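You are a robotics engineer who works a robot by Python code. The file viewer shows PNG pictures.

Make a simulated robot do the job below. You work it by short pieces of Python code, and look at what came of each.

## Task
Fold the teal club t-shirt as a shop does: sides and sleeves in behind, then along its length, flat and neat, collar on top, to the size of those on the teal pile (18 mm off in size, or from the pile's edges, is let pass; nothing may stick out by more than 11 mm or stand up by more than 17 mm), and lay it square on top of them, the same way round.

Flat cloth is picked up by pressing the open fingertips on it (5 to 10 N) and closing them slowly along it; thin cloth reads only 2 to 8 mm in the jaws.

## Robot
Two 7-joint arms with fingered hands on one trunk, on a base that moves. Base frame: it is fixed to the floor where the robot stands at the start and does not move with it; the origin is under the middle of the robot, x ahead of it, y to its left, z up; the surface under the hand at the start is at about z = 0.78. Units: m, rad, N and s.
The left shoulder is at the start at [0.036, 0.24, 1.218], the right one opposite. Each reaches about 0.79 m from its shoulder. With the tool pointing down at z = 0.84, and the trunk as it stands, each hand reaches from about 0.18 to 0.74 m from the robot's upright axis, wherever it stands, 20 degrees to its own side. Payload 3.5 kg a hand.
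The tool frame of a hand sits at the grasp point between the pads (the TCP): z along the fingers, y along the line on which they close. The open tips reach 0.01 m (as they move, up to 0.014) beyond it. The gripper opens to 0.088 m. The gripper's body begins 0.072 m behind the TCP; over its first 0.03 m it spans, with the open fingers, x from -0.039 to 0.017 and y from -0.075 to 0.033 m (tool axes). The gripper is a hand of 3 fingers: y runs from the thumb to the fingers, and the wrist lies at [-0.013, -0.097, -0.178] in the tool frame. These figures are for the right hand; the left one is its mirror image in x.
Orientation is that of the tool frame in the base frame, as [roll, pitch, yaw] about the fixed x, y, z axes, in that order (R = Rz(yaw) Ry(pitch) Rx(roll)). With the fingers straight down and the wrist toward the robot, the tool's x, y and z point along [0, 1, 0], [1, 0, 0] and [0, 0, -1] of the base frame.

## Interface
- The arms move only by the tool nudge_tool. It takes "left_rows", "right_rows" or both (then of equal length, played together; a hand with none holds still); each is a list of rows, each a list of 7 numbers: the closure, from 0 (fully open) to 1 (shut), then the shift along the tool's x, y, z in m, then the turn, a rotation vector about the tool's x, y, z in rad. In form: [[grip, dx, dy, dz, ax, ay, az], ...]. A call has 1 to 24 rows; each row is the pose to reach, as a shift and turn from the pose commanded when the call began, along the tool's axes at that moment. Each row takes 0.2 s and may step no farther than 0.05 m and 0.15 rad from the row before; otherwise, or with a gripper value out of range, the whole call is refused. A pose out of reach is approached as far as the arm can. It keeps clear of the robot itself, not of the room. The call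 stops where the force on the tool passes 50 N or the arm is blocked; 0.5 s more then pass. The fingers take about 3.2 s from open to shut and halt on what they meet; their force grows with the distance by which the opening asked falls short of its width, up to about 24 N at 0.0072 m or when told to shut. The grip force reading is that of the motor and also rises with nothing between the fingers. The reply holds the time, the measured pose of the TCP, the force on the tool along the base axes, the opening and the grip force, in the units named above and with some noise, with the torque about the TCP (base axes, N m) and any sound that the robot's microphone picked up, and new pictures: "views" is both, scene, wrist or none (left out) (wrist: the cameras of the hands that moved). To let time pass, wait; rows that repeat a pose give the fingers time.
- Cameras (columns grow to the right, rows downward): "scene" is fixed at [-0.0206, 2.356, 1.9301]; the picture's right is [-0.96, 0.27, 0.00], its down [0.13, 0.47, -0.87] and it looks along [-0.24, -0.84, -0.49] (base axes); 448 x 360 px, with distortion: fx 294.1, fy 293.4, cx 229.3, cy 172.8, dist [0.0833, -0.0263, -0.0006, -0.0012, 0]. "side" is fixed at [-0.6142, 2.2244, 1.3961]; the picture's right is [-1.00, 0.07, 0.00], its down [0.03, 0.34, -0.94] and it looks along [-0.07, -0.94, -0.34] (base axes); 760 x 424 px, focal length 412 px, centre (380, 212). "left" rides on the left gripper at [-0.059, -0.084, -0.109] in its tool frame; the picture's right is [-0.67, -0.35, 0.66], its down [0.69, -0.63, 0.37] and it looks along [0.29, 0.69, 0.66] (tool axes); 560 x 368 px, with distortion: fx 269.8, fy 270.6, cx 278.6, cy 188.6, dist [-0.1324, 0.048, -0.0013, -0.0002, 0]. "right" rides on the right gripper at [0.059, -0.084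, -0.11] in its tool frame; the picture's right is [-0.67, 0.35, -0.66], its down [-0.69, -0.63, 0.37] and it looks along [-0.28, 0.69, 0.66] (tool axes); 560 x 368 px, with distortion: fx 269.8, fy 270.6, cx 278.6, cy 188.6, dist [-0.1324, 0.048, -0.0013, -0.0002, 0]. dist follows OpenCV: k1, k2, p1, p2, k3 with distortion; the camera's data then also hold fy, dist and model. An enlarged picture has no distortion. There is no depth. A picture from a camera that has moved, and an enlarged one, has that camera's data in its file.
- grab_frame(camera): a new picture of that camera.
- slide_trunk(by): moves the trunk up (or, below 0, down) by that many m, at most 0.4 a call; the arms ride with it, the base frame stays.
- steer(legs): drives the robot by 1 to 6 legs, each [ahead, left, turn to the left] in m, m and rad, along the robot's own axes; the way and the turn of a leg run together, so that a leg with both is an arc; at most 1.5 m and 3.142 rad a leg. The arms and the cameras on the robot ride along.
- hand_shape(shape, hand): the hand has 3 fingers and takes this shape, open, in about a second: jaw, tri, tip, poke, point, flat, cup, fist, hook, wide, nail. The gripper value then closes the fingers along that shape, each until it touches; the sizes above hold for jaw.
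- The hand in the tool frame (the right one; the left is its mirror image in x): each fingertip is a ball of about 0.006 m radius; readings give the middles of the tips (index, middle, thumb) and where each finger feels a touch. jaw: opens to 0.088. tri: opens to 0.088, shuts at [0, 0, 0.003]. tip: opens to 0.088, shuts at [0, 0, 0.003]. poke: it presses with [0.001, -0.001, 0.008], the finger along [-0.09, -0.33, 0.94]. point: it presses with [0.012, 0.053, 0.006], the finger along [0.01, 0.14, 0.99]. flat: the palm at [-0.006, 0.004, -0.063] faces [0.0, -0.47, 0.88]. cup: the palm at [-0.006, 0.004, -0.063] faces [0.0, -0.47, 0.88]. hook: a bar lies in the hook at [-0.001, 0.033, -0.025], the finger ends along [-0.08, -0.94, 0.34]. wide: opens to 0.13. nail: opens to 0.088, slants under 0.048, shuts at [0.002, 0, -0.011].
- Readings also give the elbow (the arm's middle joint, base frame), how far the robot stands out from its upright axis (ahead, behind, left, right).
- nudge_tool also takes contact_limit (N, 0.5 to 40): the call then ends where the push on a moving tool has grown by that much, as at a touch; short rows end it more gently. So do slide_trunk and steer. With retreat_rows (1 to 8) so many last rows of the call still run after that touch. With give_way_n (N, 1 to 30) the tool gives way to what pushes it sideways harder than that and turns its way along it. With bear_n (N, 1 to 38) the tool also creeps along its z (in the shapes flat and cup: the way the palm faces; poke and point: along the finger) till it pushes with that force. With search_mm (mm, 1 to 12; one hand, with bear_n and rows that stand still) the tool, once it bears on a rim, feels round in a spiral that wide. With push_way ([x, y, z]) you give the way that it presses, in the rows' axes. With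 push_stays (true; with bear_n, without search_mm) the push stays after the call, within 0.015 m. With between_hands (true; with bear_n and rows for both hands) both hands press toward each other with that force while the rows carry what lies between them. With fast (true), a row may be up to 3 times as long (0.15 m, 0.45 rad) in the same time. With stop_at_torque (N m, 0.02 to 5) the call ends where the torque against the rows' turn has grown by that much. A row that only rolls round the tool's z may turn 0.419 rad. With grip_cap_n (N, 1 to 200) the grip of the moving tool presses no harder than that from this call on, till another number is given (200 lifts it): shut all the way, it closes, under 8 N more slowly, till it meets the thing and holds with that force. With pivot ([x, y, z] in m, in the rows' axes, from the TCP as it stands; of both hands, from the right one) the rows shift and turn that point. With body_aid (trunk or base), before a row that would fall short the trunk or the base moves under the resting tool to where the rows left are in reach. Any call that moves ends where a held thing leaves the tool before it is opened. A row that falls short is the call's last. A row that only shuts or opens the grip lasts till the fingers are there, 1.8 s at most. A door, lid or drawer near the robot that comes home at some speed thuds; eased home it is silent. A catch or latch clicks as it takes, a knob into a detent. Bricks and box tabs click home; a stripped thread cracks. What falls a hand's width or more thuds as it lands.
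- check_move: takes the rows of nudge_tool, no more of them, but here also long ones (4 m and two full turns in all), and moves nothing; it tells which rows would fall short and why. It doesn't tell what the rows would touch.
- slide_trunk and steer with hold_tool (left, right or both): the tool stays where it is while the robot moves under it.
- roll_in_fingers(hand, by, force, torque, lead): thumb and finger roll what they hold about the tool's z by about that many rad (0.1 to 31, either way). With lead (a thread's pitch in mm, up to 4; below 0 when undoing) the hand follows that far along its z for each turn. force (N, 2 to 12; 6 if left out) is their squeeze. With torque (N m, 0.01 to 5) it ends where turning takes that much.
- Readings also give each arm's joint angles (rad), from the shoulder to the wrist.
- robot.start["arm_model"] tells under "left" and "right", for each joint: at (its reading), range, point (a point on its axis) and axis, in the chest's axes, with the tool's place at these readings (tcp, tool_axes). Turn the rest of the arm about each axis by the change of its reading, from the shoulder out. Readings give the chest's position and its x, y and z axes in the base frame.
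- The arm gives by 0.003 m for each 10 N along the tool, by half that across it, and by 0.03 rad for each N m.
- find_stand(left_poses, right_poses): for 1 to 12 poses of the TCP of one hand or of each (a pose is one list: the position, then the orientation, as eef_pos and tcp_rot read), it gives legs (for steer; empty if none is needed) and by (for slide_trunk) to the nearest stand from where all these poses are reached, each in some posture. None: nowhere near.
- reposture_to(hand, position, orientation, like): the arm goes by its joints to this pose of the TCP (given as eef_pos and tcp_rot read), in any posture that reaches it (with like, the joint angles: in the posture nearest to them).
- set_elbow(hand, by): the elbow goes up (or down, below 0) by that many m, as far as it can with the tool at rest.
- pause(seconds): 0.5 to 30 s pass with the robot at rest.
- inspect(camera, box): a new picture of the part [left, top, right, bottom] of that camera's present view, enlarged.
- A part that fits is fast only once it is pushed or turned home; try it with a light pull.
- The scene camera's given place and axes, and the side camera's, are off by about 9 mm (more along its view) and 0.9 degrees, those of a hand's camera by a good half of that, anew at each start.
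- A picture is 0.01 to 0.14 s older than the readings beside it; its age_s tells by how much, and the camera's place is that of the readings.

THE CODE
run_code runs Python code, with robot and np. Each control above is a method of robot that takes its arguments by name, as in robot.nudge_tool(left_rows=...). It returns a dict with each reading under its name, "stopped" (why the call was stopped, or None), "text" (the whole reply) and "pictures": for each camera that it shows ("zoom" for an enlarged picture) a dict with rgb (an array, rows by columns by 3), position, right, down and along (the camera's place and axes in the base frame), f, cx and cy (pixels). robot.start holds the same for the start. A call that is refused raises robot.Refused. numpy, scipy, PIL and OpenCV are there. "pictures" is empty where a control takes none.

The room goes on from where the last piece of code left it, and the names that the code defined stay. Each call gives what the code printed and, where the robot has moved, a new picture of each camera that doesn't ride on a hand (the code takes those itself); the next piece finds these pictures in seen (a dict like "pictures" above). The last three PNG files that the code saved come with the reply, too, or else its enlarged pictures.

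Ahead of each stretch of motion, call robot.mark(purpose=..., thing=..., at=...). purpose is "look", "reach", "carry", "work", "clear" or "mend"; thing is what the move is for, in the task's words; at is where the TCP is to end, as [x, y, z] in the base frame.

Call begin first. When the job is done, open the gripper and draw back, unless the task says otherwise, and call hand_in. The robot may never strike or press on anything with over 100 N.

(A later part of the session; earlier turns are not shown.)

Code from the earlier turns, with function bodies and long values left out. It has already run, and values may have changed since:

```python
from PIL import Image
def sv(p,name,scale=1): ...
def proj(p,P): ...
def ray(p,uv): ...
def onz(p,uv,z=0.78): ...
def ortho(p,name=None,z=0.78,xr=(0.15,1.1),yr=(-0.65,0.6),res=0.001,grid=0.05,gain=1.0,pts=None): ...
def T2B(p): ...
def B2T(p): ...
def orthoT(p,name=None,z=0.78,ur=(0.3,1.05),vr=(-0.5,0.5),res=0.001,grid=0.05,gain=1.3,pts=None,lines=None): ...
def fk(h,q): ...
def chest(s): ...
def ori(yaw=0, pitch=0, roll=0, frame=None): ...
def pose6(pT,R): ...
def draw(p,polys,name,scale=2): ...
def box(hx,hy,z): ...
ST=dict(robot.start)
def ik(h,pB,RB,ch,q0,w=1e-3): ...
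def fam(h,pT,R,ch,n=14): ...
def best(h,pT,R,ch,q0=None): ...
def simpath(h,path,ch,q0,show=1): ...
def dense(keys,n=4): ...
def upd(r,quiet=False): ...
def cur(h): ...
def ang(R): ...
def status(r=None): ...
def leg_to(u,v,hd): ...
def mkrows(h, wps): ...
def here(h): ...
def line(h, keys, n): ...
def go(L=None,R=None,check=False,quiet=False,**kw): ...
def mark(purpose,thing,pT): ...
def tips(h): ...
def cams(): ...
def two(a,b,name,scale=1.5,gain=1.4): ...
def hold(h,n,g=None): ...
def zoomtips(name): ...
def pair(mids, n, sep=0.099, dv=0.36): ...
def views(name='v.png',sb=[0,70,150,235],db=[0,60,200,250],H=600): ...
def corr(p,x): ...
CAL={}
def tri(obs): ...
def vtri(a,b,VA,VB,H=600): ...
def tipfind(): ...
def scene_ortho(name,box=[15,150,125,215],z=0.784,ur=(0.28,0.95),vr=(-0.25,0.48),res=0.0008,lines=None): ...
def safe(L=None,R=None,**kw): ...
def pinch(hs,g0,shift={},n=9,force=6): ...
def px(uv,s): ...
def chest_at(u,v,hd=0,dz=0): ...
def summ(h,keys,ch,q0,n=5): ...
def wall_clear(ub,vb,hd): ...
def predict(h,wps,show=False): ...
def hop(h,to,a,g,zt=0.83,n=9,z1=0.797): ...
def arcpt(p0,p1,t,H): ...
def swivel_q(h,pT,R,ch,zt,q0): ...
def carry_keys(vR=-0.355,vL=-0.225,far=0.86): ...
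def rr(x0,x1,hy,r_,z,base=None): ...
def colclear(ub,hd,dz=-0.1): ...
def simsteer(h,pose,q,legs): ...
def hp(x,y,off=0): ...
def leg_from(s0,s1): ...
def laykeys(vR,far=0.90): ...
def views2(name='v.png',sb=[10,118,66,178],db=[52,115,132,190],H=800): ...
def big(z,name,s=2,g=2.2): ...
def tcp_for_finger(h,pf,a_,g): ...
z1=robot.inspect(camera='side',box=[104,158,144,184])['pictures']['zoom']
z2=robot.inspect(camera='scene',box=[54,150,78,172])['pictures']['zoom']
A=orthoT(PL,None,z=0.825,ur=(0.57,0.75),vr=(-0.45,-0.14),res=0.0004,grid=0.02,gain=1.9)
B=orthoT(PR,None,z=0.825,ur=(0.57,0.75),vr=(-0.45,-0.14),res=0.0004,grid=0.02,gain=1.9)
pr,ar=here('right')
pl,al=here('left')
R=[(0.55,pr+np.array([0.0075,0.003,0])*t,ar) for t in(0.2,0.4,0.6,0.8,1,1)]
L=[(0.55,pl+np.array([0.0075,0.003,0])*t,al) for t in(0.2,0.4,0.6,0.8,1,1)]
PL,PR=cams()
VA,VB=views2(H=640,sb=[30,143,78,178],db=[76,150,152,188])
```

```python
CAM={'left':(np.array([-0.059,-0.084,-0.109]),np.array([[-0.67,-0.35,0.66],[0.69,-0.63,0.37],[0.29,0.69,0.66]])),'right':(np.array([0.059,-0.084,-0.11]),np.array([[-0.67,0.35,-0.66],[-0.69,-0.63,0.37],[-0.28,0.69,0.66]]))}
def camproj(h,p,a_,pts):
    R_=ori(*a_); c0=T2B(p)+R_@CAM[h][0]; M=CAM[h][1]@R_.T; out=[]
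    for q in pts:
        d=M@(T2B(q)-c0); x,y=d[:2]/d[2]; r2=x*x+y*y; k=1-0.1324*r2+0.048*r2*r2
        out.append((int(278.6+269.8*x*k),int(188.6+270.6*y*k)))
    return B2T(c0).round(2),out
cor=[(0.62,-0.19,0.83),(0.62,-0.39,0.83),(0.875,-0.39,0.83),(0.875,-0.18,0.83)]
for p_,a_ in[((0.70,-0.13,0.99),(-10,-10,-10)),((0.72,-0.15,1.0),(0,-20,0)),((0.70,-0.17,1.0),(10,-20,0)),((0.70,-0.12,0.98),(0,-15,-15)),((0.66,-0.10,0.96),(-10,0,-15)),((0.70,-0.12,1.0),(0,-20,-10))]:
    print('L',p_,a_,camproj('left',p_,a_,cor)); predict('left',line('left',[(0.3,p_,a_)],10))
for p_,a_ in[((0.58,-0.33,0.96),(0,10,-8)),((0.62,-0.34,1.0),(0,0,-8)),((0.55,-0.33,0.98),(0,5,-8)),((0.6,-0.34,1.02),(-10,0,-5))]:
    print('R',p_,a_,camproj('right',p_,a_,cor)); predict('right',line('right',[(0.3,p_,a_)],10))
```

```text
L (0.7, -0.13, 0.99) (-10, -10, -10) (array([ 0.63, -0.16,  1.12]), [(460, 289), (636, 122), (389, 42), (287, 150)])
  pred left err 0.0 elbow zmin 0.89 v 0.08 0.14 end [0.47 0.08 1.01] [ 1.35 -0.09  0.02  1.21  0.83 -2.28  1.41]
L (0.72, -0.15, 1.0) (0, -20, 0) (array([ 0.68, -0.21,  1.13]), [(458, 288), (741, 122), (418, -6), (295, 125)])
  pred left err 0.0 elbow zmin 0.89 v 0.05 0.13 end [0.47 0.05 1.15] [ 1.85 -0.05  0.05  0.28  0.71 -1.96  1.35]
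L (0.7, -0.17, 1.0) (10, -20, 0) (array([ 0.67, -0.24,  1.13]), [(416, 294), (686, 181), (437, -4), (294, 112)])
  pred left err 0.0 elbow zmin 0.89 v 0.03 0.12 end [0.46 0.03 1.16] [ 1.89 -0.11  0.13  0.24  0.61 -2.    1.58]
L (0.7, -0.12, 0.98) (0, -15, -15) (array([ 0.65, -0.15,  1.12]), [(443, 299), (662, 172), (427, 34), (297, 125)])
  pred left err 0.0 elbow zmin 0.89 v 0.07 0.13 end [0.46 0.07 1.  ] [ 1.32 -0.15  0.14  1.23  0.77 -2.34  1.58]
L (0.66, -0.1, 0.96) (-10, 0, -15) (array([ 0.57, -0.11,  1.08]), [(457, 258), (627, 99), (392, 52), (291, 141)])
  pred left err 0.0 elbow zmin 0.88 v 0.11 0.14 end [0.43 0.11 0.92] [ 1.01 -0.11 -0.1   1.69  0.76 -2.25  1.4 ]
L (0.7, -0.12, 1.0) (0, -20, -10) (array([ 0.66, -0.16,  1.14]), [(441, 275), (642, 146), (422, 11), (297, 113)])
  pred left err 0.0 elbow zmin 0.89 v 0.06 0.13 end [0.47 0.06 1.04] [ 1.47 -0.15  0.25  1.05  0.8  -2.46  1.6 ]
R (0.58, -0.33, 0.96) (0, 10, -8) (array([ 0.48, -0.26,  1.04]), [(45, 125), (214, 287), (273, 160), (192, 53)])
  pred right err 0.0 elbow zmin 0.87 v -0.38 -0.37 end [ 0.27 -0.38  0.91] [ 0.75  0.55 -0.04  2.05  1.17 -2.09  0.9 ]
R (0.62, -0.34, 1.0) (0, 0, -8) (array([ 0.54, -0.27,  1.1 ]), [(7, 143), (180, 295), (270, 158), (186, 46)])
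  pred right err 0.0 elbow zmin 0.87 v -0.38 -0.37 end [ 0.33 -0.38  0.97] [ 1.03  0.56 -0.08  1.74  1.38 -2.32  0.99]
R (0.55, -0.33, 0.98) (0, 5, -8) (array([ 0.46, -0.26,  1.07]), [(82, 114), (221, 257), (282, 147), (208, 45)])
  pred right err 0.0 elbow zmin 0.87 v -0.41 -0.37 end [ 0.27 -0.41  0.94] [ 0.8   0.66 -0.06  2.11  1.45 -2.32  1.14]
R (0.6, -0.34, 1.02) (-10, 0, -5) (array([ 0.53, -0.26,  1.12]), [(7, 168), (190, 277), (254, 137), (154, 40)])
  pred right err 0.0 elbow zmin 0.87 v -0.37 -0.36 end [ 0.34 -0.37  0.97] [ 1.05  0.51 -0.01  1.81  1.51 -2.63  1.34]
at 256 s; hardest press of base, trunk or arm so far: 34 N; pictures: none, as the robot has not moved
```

```python
pr,ar=here('right'); pl,al=here('left')
tR=([0.60,-0.295,1.0],(-12,3,-8)); tL=([0.68,-0.085,0.99],(-25,-6,-12))
print(camproj('left',*tL,cor),camproj('right',*tR,cor))
R=line('right',[(0.55,pr+[-0.003,0.001,0.035],ar),(0.3,[0.605,-0.325,0.93],(-6,12,-8)),(0,)+tR],9)
L=line('left',[(0.55,pl+[-0.003,0.003,0.035],al),(0.3,[0.64,-0.16,0.93],(-17,8,-17)),(0,)+tL],9)
predict('left',L); predict('right',R)
mark('clear','teal club t-shirt on the pile',tL[0])
safe(L,R)
PL,PR=cams(); two(PL,PR,'h.png',gain=1.7)
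VA,VB=views2(H=640,sb=[30,143,78,178],db=[76,150,152,188])
```

```text
(array([ 0.6 , -0.09,  1.12]), [(461, 222), (537, 68), (344, 52), (274, 154)]) (array([ 0.53, -0.2 ,  1.1 ]), [(41, 192), (218, 292), (265, 147), (168, 49)])
  pred left err 0.0 elbow zmin 0.88 v 0.12 0.13 end [0.47 0.12 0.97] [ 1.19 -0.    0.    1.51  1.13 -2.4   1.28]
  pred right err 0.0 elbow zmin 0.87 v -0.37 -0.27 end [ 0.35 -0.27  0.93] [ 1.    0.13  0.09  1.91  1.08 -2.71  1.16]
t 258.9 stopped: None
  l [ 0.6815 -0.0838  0.9878] [-24.7  -6.2 -12.1] F [ 0.7 -1.9 -0.3] gap 0.0818 gf 0.0 elb [0.52 0.2  1.  ] q [ 1.25  0.36 -0.4   1.54  1.42 -2.13  1.48]
  r [ 0.6018 -0.2942  0.9985] [-11.9   2.9  -8.3] F [ 1.4 -0.3 -0.3] gap 0.0822 gf 0.1 elb [ 0.35 -0.28  0.93] q [ 1.    0.19  0.05  1.93  1.19 -2.76  1.27]
  base [0.101 0.042] -14.2 trunk [-0.195, 0.26]
(640, 1948, 3) (358, 448, 3) (424, 760, 3)
at 260 s; hardest press of base, trunk or arm so far: 34 N; pictures: scene, side, h.png, v.png
```

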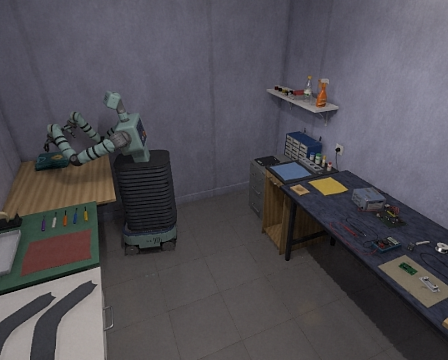

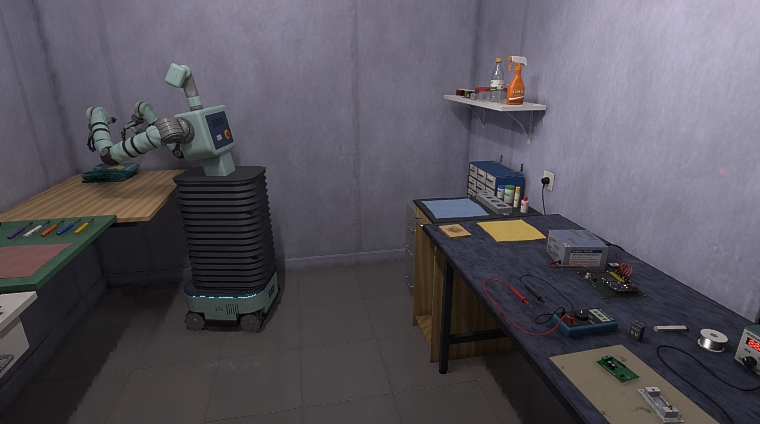

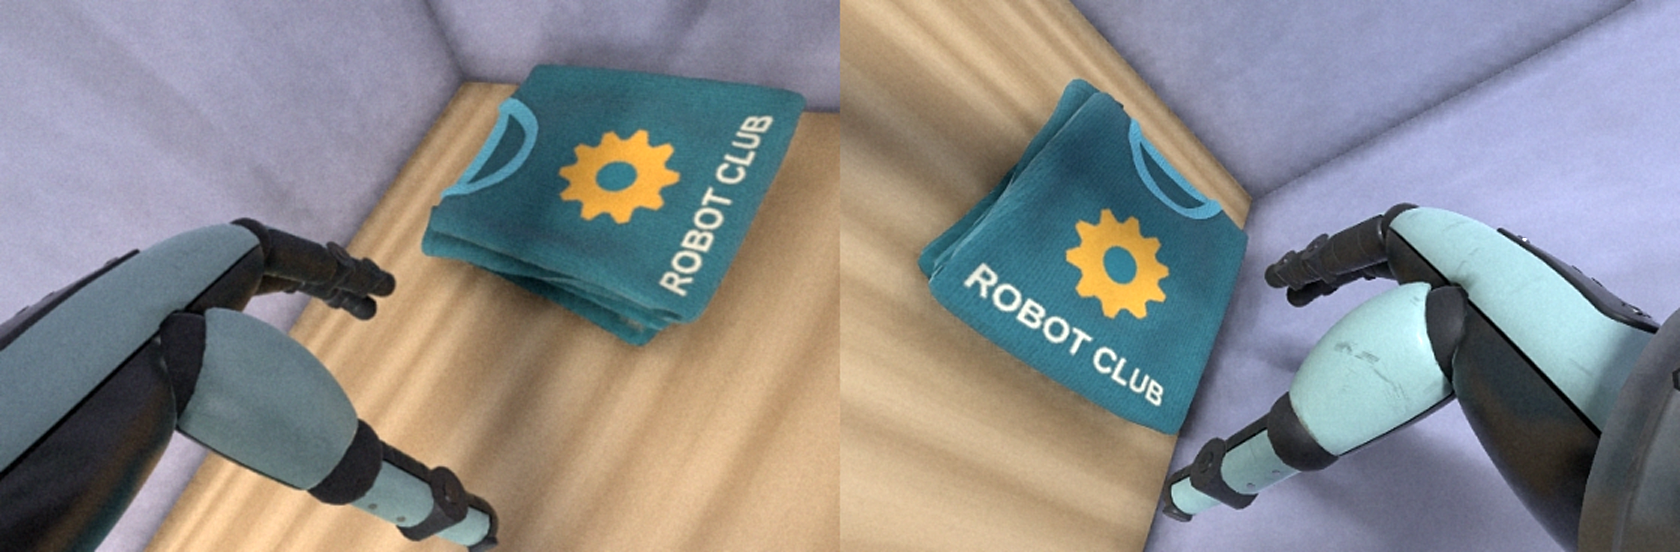

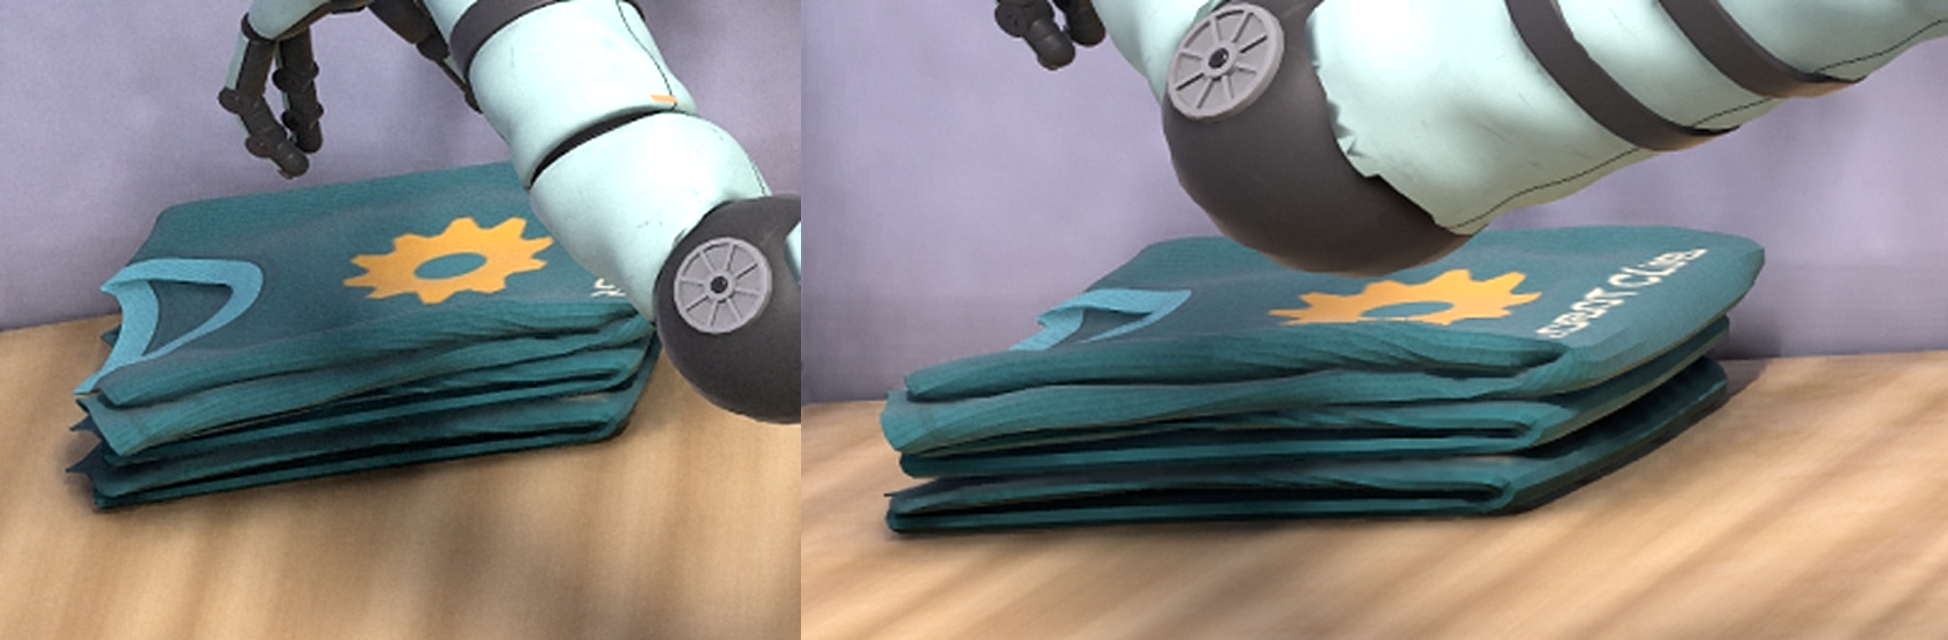

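```python
ZL=robot.inspect(camera='left',box=[265,30,555,240])['pictures']['zoom']; ZR=robot.inspect(camera='right',box=[35,40,295,300])['pictures']['zoom']
print(ZL['rgb'].shape,ZR['rgb'].shape)
big(ZL,'z1.png',2.8,1.9); big(ZR,'z2.png',2.8,1.9)
A=orthoT(ZL,None,z=0.84,ur=(0.58,0.92),vr=(-0.45,-0.13),res=0.00035,grid=0.02,gain=1.8)
B=orthoT(ZR,None,z=0.84,ur=(0.58,0.92),vr=(-0.45,-0.13),res=0.00035,grid=0.02,gain=1.8)
Image.fromarray(np.concatenate([A,B],1)).save('o2.png')
```

```text
(369, 560, 3) (369, 560, 3)
at 262 s; hardest press of base, trunk or arm so far: 34 N; pictures: z1.png, z2.png, o2.png
```

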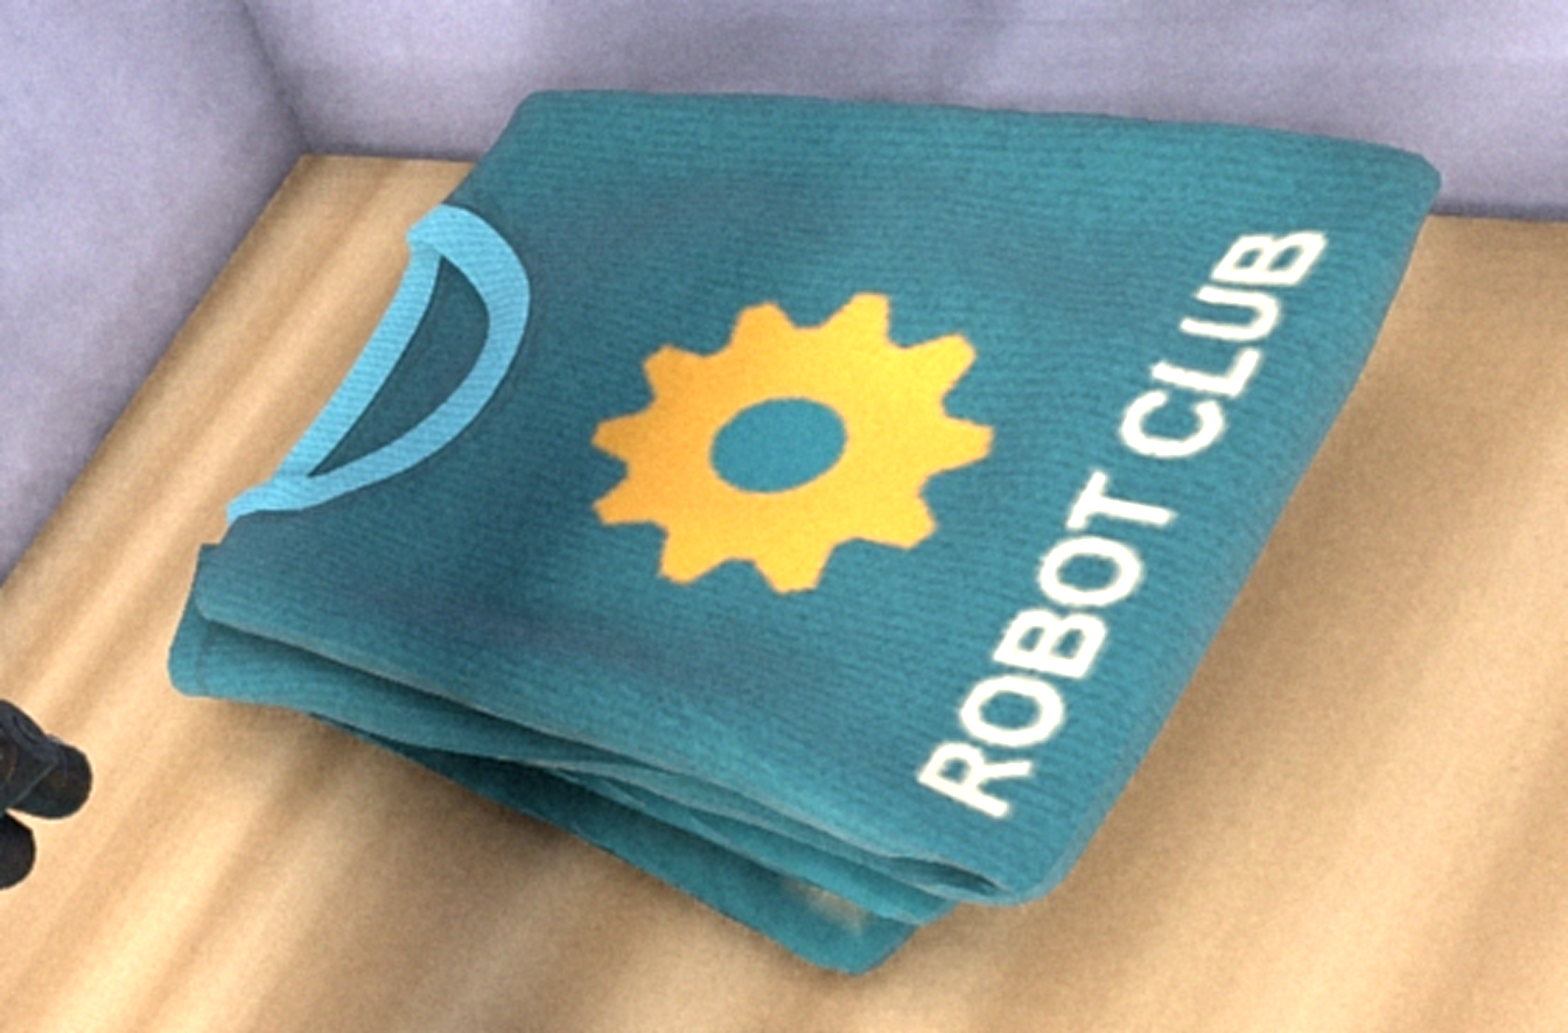

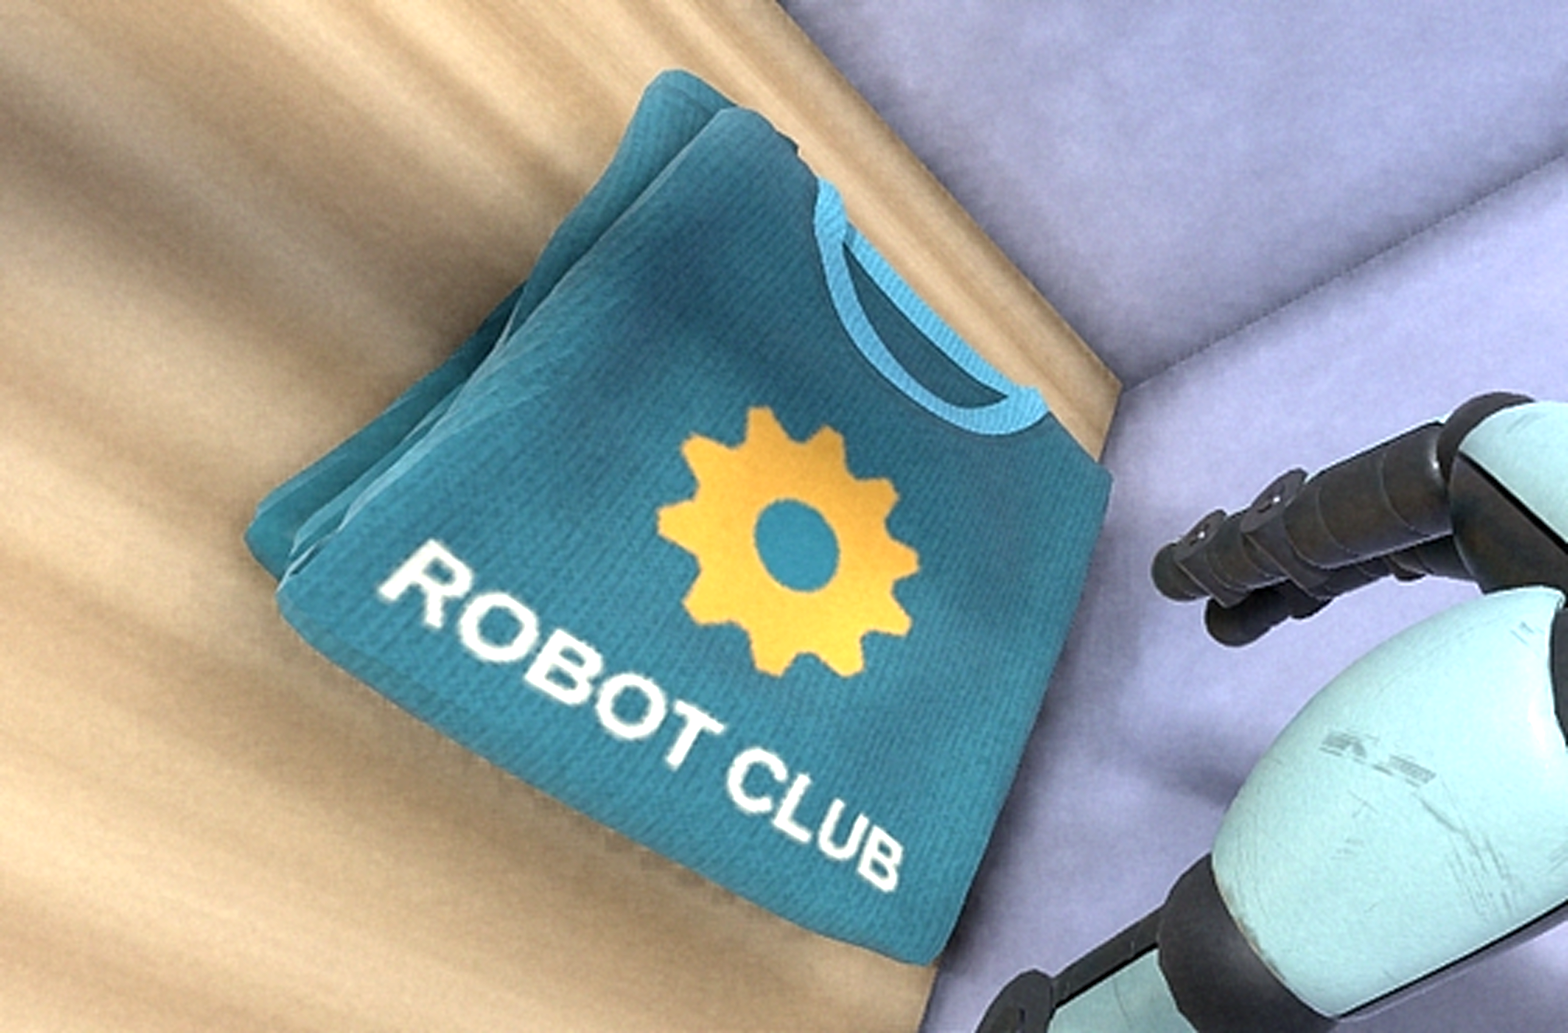

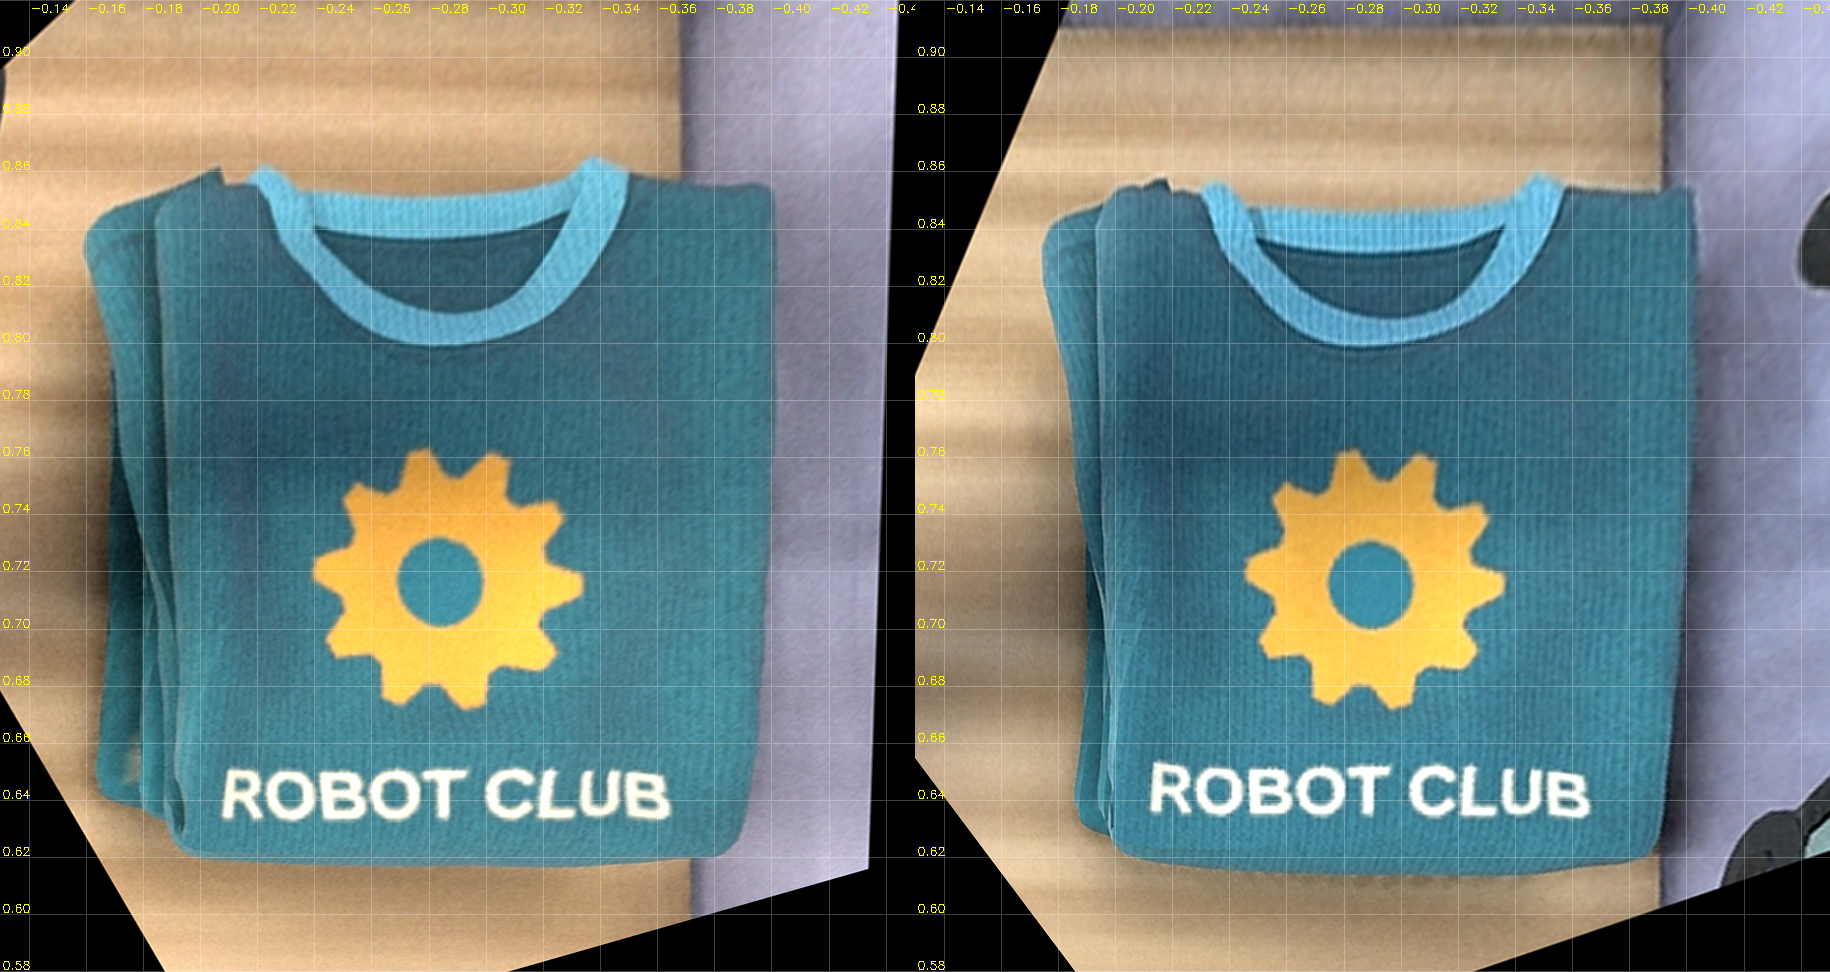

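```python
def zp(x,y,s=2.8): return ((x+.5)/s-.5,(y+.5)/s-.5)
PP={'table corner':((302,155),(1125,390)),'gear c':((779,445),(797,545)),'R tip':((1006,816),(381,594)),'B top':((1263,232),(903,845)),'shoulder R':((535,93),(1108,470)),'near R':((1437,175),(938,962)),'near L':((1020,902),(280,605)),
'hem L':((172,675),(668,72)),'hem notch':((203,545),(798,146)),'shoulder L':((197,607),(735,108)),'collar L':((229,510),(823,178)),'collar R':((412,232),(1035,389)),'pile low near L':((855,974),(246,535)),'gear L':((798,591),(659,520)),'gear R':((757,305),(908,622))}
for k,(a1,b1) in PP.items():
    X=tri([(ZL,zp(*a1)),(ZR,zp(*b1))])
    e=[np.linalg.norm(np.cross(T2B(X)-P['position'],ray(P,zp(*q)))) for P,q in((ZL,a1),(ZR,b1))]
    print(k,X.round(3),np.round(e,4))
print(B2T(onz(ZL,zp(302,155))).round(3),B2T(onz(ZR,zp(1125,390))).round(3))
```

```text
table corner [ 1.042 -0.46   0.75 ] [0.0018 0.0018]
gear c [ 0.72  -0.291  0.831] [0.0012 0.0012]
R tip [ 0.636 -0.212  0.836] [0.0024 0.0024]
B top [ 0.645 -0.358  0.847] [0.0014 0.0014]
shoulder R [ 0.849 -0.395  0.845] [0.0002 0.0002]
near R [ 0.624 -0.393  0.833] [0.0025 0.0025]
near L [ 0.627 -0.2    0.825] [0.0023 0.0023]
hem L [ 0.866 -0.172  0.812] [0.0015 0.0015]
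hem notch [ 0.885 -0.218  0.816] [0.002 0.002]
shoulder L [ 0.866 -0.194  0.822] [0.0021 0.0021]
collar L [ 0.883 -0.233  0.817] [0.0011 0.0011]
collar R [ 0.886 -0.359  0.817] [0.0011 0.0011]
pile low near L [ 0.653 -0.183  0.782] [0.0029 0.0029]
gear L [ 0.697 -0.252  0.831] [0.002 0.002]
gear R [ 0.764 -0.368  0.785] [0.0054 0.0054]
[ 1.003 -0.427  0.78 ] [ 0.999 -0.439  0.78 ]
at 262 s; hardest press of base, trunk or arm so far: 34 N; pictures: none, as the robot has not moved
```

```python
def sidepx(b,H=640):
    sa=H/VA['rgb'].shape[0]; sb=H/VB['rgb'].shape[0]; off=round(VA['rgb'].shape[1]*sa); return ((b[0]-off+.5)/sb-.5,(b[1]+.5)/sb-.5)
SB=corr(VB,CAL['side'])
for k,(r1,s1) in {'shoulder L':((735,108),(908,378)),'hem L':((660,76),(900,448)),'collar R':((1035,389),(1036,318)),'shoulder R':((1108,470),(1150,245)),'near R':((938,962),(1762,250)),'near L':((280,600),(1560,372)),'B':((890,892),(1704,252)),'gear c':((797,545),(1408,311)),'neck':((900,385),(1192,292)),'pile low near L':((246,535),(1512,505)),'pile top near L':((291,552),(1535,425)),'hem notch':((798,146),(890,392))}.items():
    X=tri([(ZR,zp(*r1)),(SB,sidepx(s1))])
    print(k,X.round(3),round(np.linalg.norm(np.cross(T2B(X)-SB['position'],ray(SB,sidepx(s1)))),4))
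# side silhouettes: height of the left ridge (v=-0.208) and the right ridge (v=-0.385)
def onv(P,px,v):
    d=B2T(ray(P,px)); o=B2T(P['position']); return o+d*(v-o[1])/d[1]
print('left ridge',[onv(SB,sidepx(q),-0.208).round(3).tolist() for q in[(950,362),(1100,347),(1250,335),(1350,321),(1450,332),(1540,343)]])
print('right ridge',[onv(SB,sidepx(q),-0.382).round(3).tolist() for q in[(1160,242),(1215,237),(1500,227),(1620,225),(1720,230)]])
print('pile top L',[onv(SB,sidepx(q),-0.2).round(3).tolist() for q in[(1300,407),(1400,404),(1500,402)]])
z1=robot.inspect(camera='side',box=[78,160,142,186])['pictures']['zoom']; big(z1,'z1.png',2.4,2.0)
```

```text
shoulder L [ 0.851 -0.196  0.838] 0.0012
hem L [ 0.851 -0.173  0.82 ] 0.0022
collar R [ 0.878 -0.356  0.825] 0.0001
shoulder R [ 0.85  -0.395  0.844] 0.0005
near R [ 0.628 -0.398  0.829] 0.0008
near L [ 0.632 -0.199  0.828] 0.0031
B [ 0.638 -0.367  0.836] 0.0014
gear c [ 0.719 -0.291  0.835] 0.0001
neck [ 0.793 -0.291  0.846] 0.0007
pile low near L [ 0.656 -0.185  0.782] 0.0002
pile top near L [ 0.646 -0.195  0.81 ] 0.0003
hem notch [ 0.87  -0.219  0.83 ] 0.0005
left ridge [[0.842, -0.208, 0.842], [0.791, -0.208, 0.845], [0.74, -0.208, 0.847], [0.706, -0.208, 0.85], [0.673, -0.208, 0.844], [0.643, -0.208, 0.838]]
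right ridge [[0.84, -0.382, 0.847], [0.82, -0.382, 0.848], [0.717, -0.382, 0.847], [0.673, -0.382, 0.846], [0.637, -0.382, 0.842]]
pile top L [[0.726, -0.2, 0.82], [0.692, -0.2, 0.82], [0.658, -0.2, 0.818]]
at 264 s; hardest press of base, trunk or arm so far: 34 N; pictures: z1.png
```

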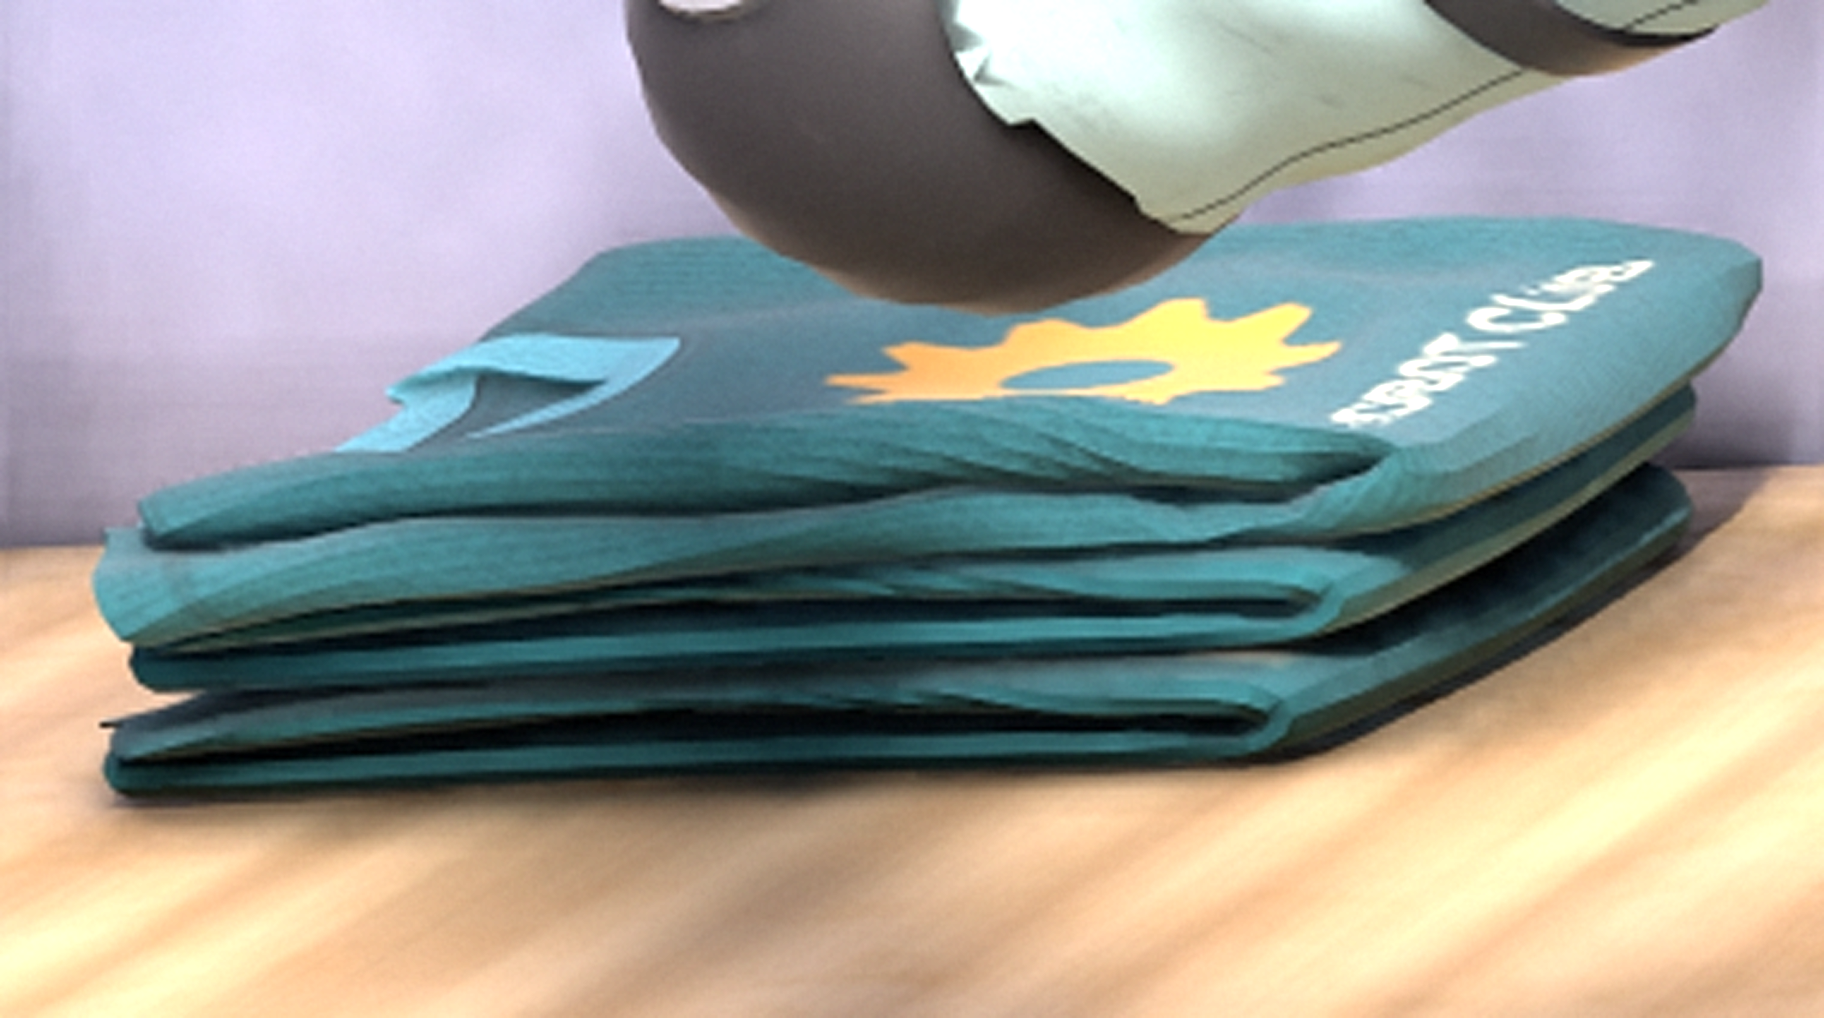

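```python
print(ST['left_fingertips'])
TH0=np.array(ST['left_fingertips'][2])
def tcp_for_thumb(pt,a_,off=None): return np.array(pt)-B2T(ori(*a_)@(TH0 if off is None else off))
chN=chest(ST); q0=np.array(ST['left_joint angles'])
for nm,ch in(('here',chN),('v0',chest_at(0.10,0.0,-14,-0.1)),('v-.03',chest_at(0.10,-0.03,-14,-0.1)),('hd-22',chest_at(0.10,0.02,-22,-0.1))):
  for a_ in[(-45,55,0),(-50,50,0),(-60,50,15),(-40,60,0),(-60,55,0),(-45,45,0)]:
    keys=[here('left'),(tcp_for_thumb([0.80,-0.13,0.86],a_),a_),(tcp_for_thumb([0.835,-0.16,0.818],a_),a_),(tcp_for_thumb([0.835,-0.21,0.832],a_),a_)]
    rows=simpath('left',dense(keys,5),ch,q0,0); q=rows[-1][0]
    print(nm,a_,'err',round(max(r_[1] for r_ in rows[5:]),3),q.round(2),rows[-1][2].round(2),'zmin',round(min(r_[2][2] for r_ in rows),2))
print(colclear(0.10,-22))
```

```text
[[-0.005, 0.0495, 0.0021], [0.0096, 0.0499, 0.004], [0.0003, -0.0503, 0.0007]]
here (-45, 55, 0) err 0.028 [ 1.42  0.02 -1.12  0.19  0.95  0.43  0.08] [0.48 0.08 1.01] zmin 0.93
here (-50, 50, 0) err 0.032 [ 1.48  0.05 -1.45  0.2   0.98  0.38  0.39] [0.48 0.09 1.02] zmin 0.95
here (-60, 50, 15) err 0.027 [ 1.46  0.02 -1.31  0.2   1.    0.37  0.08] [0.48 0.08 1.02] zmin 0.95
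here (-40, 60, 0) err 0.026 [ 1.35 -0.1  -0.02  0.19 -0.11  0.47  0.01] [0.47 0.08 1.01] zmin 0.91
here (-60, 55, 0) err 0.043 [ 1.46  0.08 -1.53  0.2   0.76  0.61  0.55] [0.49 0.1  1.02] zmin 0.95
here (-45, 45, 0) err 0.031 [ 1.49  0.03 -1.36  0.2   1.13  0.22  0.26] [0.48 0.08 1.03] zmin 0.96
v0 (-45, 55, 0) err 0.015 [ 1.39  0.06 -0.98  0.19  0.64  0.46  0.23] [0.48 0.06 1.01] zmin 0.93
v0 (-50, 50, 0) err 0.02 [ 1.45  0.09 -1.43  0.2   0.82  0.44  0.5 ] [0.49 0.07 1.02] zmin 0.94
v0 (-60, 50, 15) err 0.014 [ 1.43  0.06 -1.18  0.2   0.69  0.41  0.24] [0.48 0.06 1.02] zmin 0.94
v0 (-40, 60, 0) err 0.013 [ 1.33 -0.02 -0.3   0.19  0.1   0.52  0.06] [0.47 0.06 1.  ] zmin 0.9
v0 (-60, 55, 0) err 0.032 [ 1.4  -0.05  1.12  0.19  1.33 -0.81 -1.89] [0.49 0.08 1.02] zmin 0.93
v0 (-45, 45, 0) err 0.017 [ 1.47  0.07 -1.33  0.2   0.84  0.26  0.49] [0.48 0.06 1.03] zmin 0.95
v-.03 (-45, 55, 0) err 0.002 [ 1.36  0.09 -0.85  0.2   0.38  0.5   0.35] [0.49 0.05 1.01] zmin 0.92
v-.03 (-50, 50, 0) err 0.007 [ 1.36  0.01  0.33  0.19  2.02 -0.53 -1.95] [0.49 0.05 1.02] zmin 0.92
v-.03 (-60, 50, 15) err 0.001 [ 1.4   0.11 -1.11  0.21  0.49  0.45  0.34] [0.49 0.04 1.01] zmin 0.93
v-.03 (-40, 60, 0) err 0.0 [ 1.26  0.03 -0.32  0.29  0.04  0.5   0.14] [0.48 0.05 0.99] zmin 0.9
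v-.03 (-60, 55, 0) err 0.021 [ 1.37  0.01  0.9   0.19  1.53 -0.85 -1.84] [0.5  0.06 1.01] zmin 0.92
v-.03 (-45, 45, 0) err 0.003 [ 1.45  0.12 -1.35  0.2   0.71  0.31  0.61] [0.49 0.04 1.02] zmin 0.94
hd-22 (-45, 55, 0) err 0.0 [ 1.18  0.17 -0.39  0.49  0.1   0.27  0.3 ] [0.5  0.09 0.97] zmin 0.91
hd-22 (-50, 50, 0) err 0.0 [ 1.33  0.26 -0.98  0.36  0.51  0.34  0.45] [0.52 0.08 1.01] zmin 0.93
hd-22 (-60, 50, 15) err 0.0 [ 1.22  0.22 -0.62  0.51  0.26  0.2   0.23] [0.51 0.09 0.98] zmin 0.93
hd-22 (-40, 60, 0) err 0.0 [ 1.12  0.03  0.04  0.52 -0.28  0.34  0.2 ] [0.48 0.07 0.95] zmin 0.88
hd-22 (-60, 55, 0) err 0.011 [ 1.32  0.09  0.58  0.19  1.9  -0.76 -1.91] [0.51 0.07 1.01] zmin 0.9
hd-22 (-45, 45, 0) err 0.0 [ 1.29  0.23 -0.72  0.45  0.44  0.08  0.41] [0.51 0.08 1.  ] zmin 0.93
0.01529626669845302
at 264 s; hardest press of base, trunk or arm so far: 34 N; pictures: none, as the robot has not moved
```

```python
TH5=np.array([0.0003,-0.0285,0.003])
aT=(-50,50,0)
for st in[(0.10,0.01,-21),(0.10,0.02,-20),(0.10,0.0,-18)]:
    ch=chest_at(*st,-0.1)
    keys=[here('left'),(tcp_for_thumb([0.80,-0.13,0.86],aT,TH5),aT),(tcp_for_thumb([0.835,-0.16,0.818],aT,TH5),aT),(tcp_for_thumb([0.835,-0.21,0.832],aT,TH5),aT)]
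    rows=simpath('left',dense(keys,5),ch,q0,0); q=rows[-1][0]
    print(st,'err',round(max(r_[1] for r_ in rows[5:]),3),q.round(2),rows[-1][2].round(2),'zmin',round(min(r_[2][2] for r_ in rows),2),colclear(st[0],st[2]).round(3))
    rows=simpath('right',dense([here('right'),here('right'),([0.8,-0.405,0.84],(-5,35,-25))],5),ch,ST['right_joint angles'],0)
    print('   right',rows[4][0].round(2),rows[4][2].round(2),'| edge err',round(rows[-1][1],3),rows[-1][0].round(2),rows[-1][2].round(2))
```

```text
(0.1, 0.01, -21) err 0.0 [ 1.22  0.32 -0.88  0.57  0.54  0.26  0.33] [0.52 0.11 0.98] zmin 0.92 0.016
   right [ 1.09  0.15 -0.16  1.79  1.07 -2.55  1.25] [ 0.33 -0.32  0.95] | edge err 0.0 [ 1.27  0.25 -0.8   0.55 -0.32 -0.6   1.31] [ 0.35 -0.33  0.99]
(0.1, 0.02, -20) err 0.0 [ 1.3   0.22 -0.96  0.37  0.47  0.36  0.43] [0.51 0.09 1.  ] zmin 0.93 0.016
   right [ 1.07  0.17 -0.12  1.8   1.09 -2.56  1.23] [ 0.33 -0.31  0.95] | edge err 0.0 [ 1.23  0.29 -0.74  0.6  -0.32 -0.6   1.26] [ 0.35 -0.33  0.99]
(0.1, 0.0, -18) err 0.0 [ 1.31  0.24 -1.05  0.41  0.56  0.37  0.41] [0.51 0.09 1.  ] zmin 0.92 0.017
   right [ 1.05  0.13 -0.11  1.85  1.1  -2.65  1.31] [ 0.34 -0.31  0.94] | edge err 0.0 [ 1.17  0.34 -0.75  0.75 -0.24 -0.72  1.26] [ 0.35 -0.35  0.98]
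at 264 s; hardest press of base, trunk or arm so far: 34 N; pictures: none, as the robot has not moved
```

```python
mark('mend','hem corner of the teal club t-shirt that sticks out',tcp_for_thumb([0.835,-0.15,0.822],aT,TH5))
r=robot.steer(legs=[leg_to(0.10,0.01,-21)],hold_tool='both'); upd(r)
assert not r['stopped']
L=line('left',[(0.3,[0.77,-0.10,0.92],(-40,28,-5)),(0.5,tcp_for_thumb([0.825,-0.135,0.84],aT,TH5),aT),(0.5,tcp_for_thumb([0.833,-0.152,0.821],aT,TH5),aT)],12)
predict('left',L)
safe(L,None)
print(tips('left').round(4),ST['left_fingertips'])
PL,PR=cams(); two(PL,PR,'h.png',gain=1.7)
VA,VB=views2(H=640,sb=[26,140,74,178],db=[70,148,146,188])
```

```text
t 265.6 stopped: None
  l [ 0.682  -0.0818  0.9875] [-24.7  -6.  -12.2] F [ 0.2 -1.1 -1.9] gap 0.0818 gf 0.0 elb [0.54 0.2  0.99] q [ 1.11  0.58 -0.32  1.76  1.57 -2.23  1.59]
  r [ 0.602  -0.2926  0.9986] [-12.2   2.5  -8.4] F [ 1.7 -0.5  0.2] gap 0.0822 gf 0.1 elb [ 0.33 -0.31  0.95] q [ 1.09  0.12 -0.14  1.8   1.1  -2.62  1.29]
  base [0.1   0.008] -21.3 trunk [-0.195, 0.26]
  pred left err 0.0 elbow zmin 0.91 v 0.19 0.24 end [0.52 0.19 0.96] [ 1.05  0.52 -0.84  0.9   0.73  0.18  0.17]
t 268.8 stopped: None
  l [ 0.8443 -0.1637  0.8442] [-49.9  50.   -0. ] F [-0.  -0.2  0.9] gap 0.0424 gf 0.1 elb [0.52 0.19 0.96] q [ 1.06  0.54 -0.88  0.93  0.94  0.18 -0.01]
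  r [ 0.6022 -0.2938  0.9982] [-12.2   2.5  -8.3] F [ 1.9 -0.5  0.5] gap 0.0822 gf 0.0 elb [ 0.33 -0.31  0.95] q [ 1.09  0.12 -0.14  1.8   1.1  -2.62  1.29]
  base [0.1   0.008] -21.2 trunk [-0.195, 0.26]
[[ 0.8531 -0.1822  0.8632]
 [ 0.8648 -0.1738  0.8641]
 [ 0.8352 -0.1515  0.8194]] [[-0.0052, 0.0273, 0.0029], [0.0092, 0.0287, 0.0032], [0.0009, -0.0288, 0.0043]]
(640, 1948, 3) (358, 448, 3) (424, 760, 3)
at 269 s; hardest press of base, trunk or arm so far: 34 N; pictures: scene, side, h.png, v.png
```

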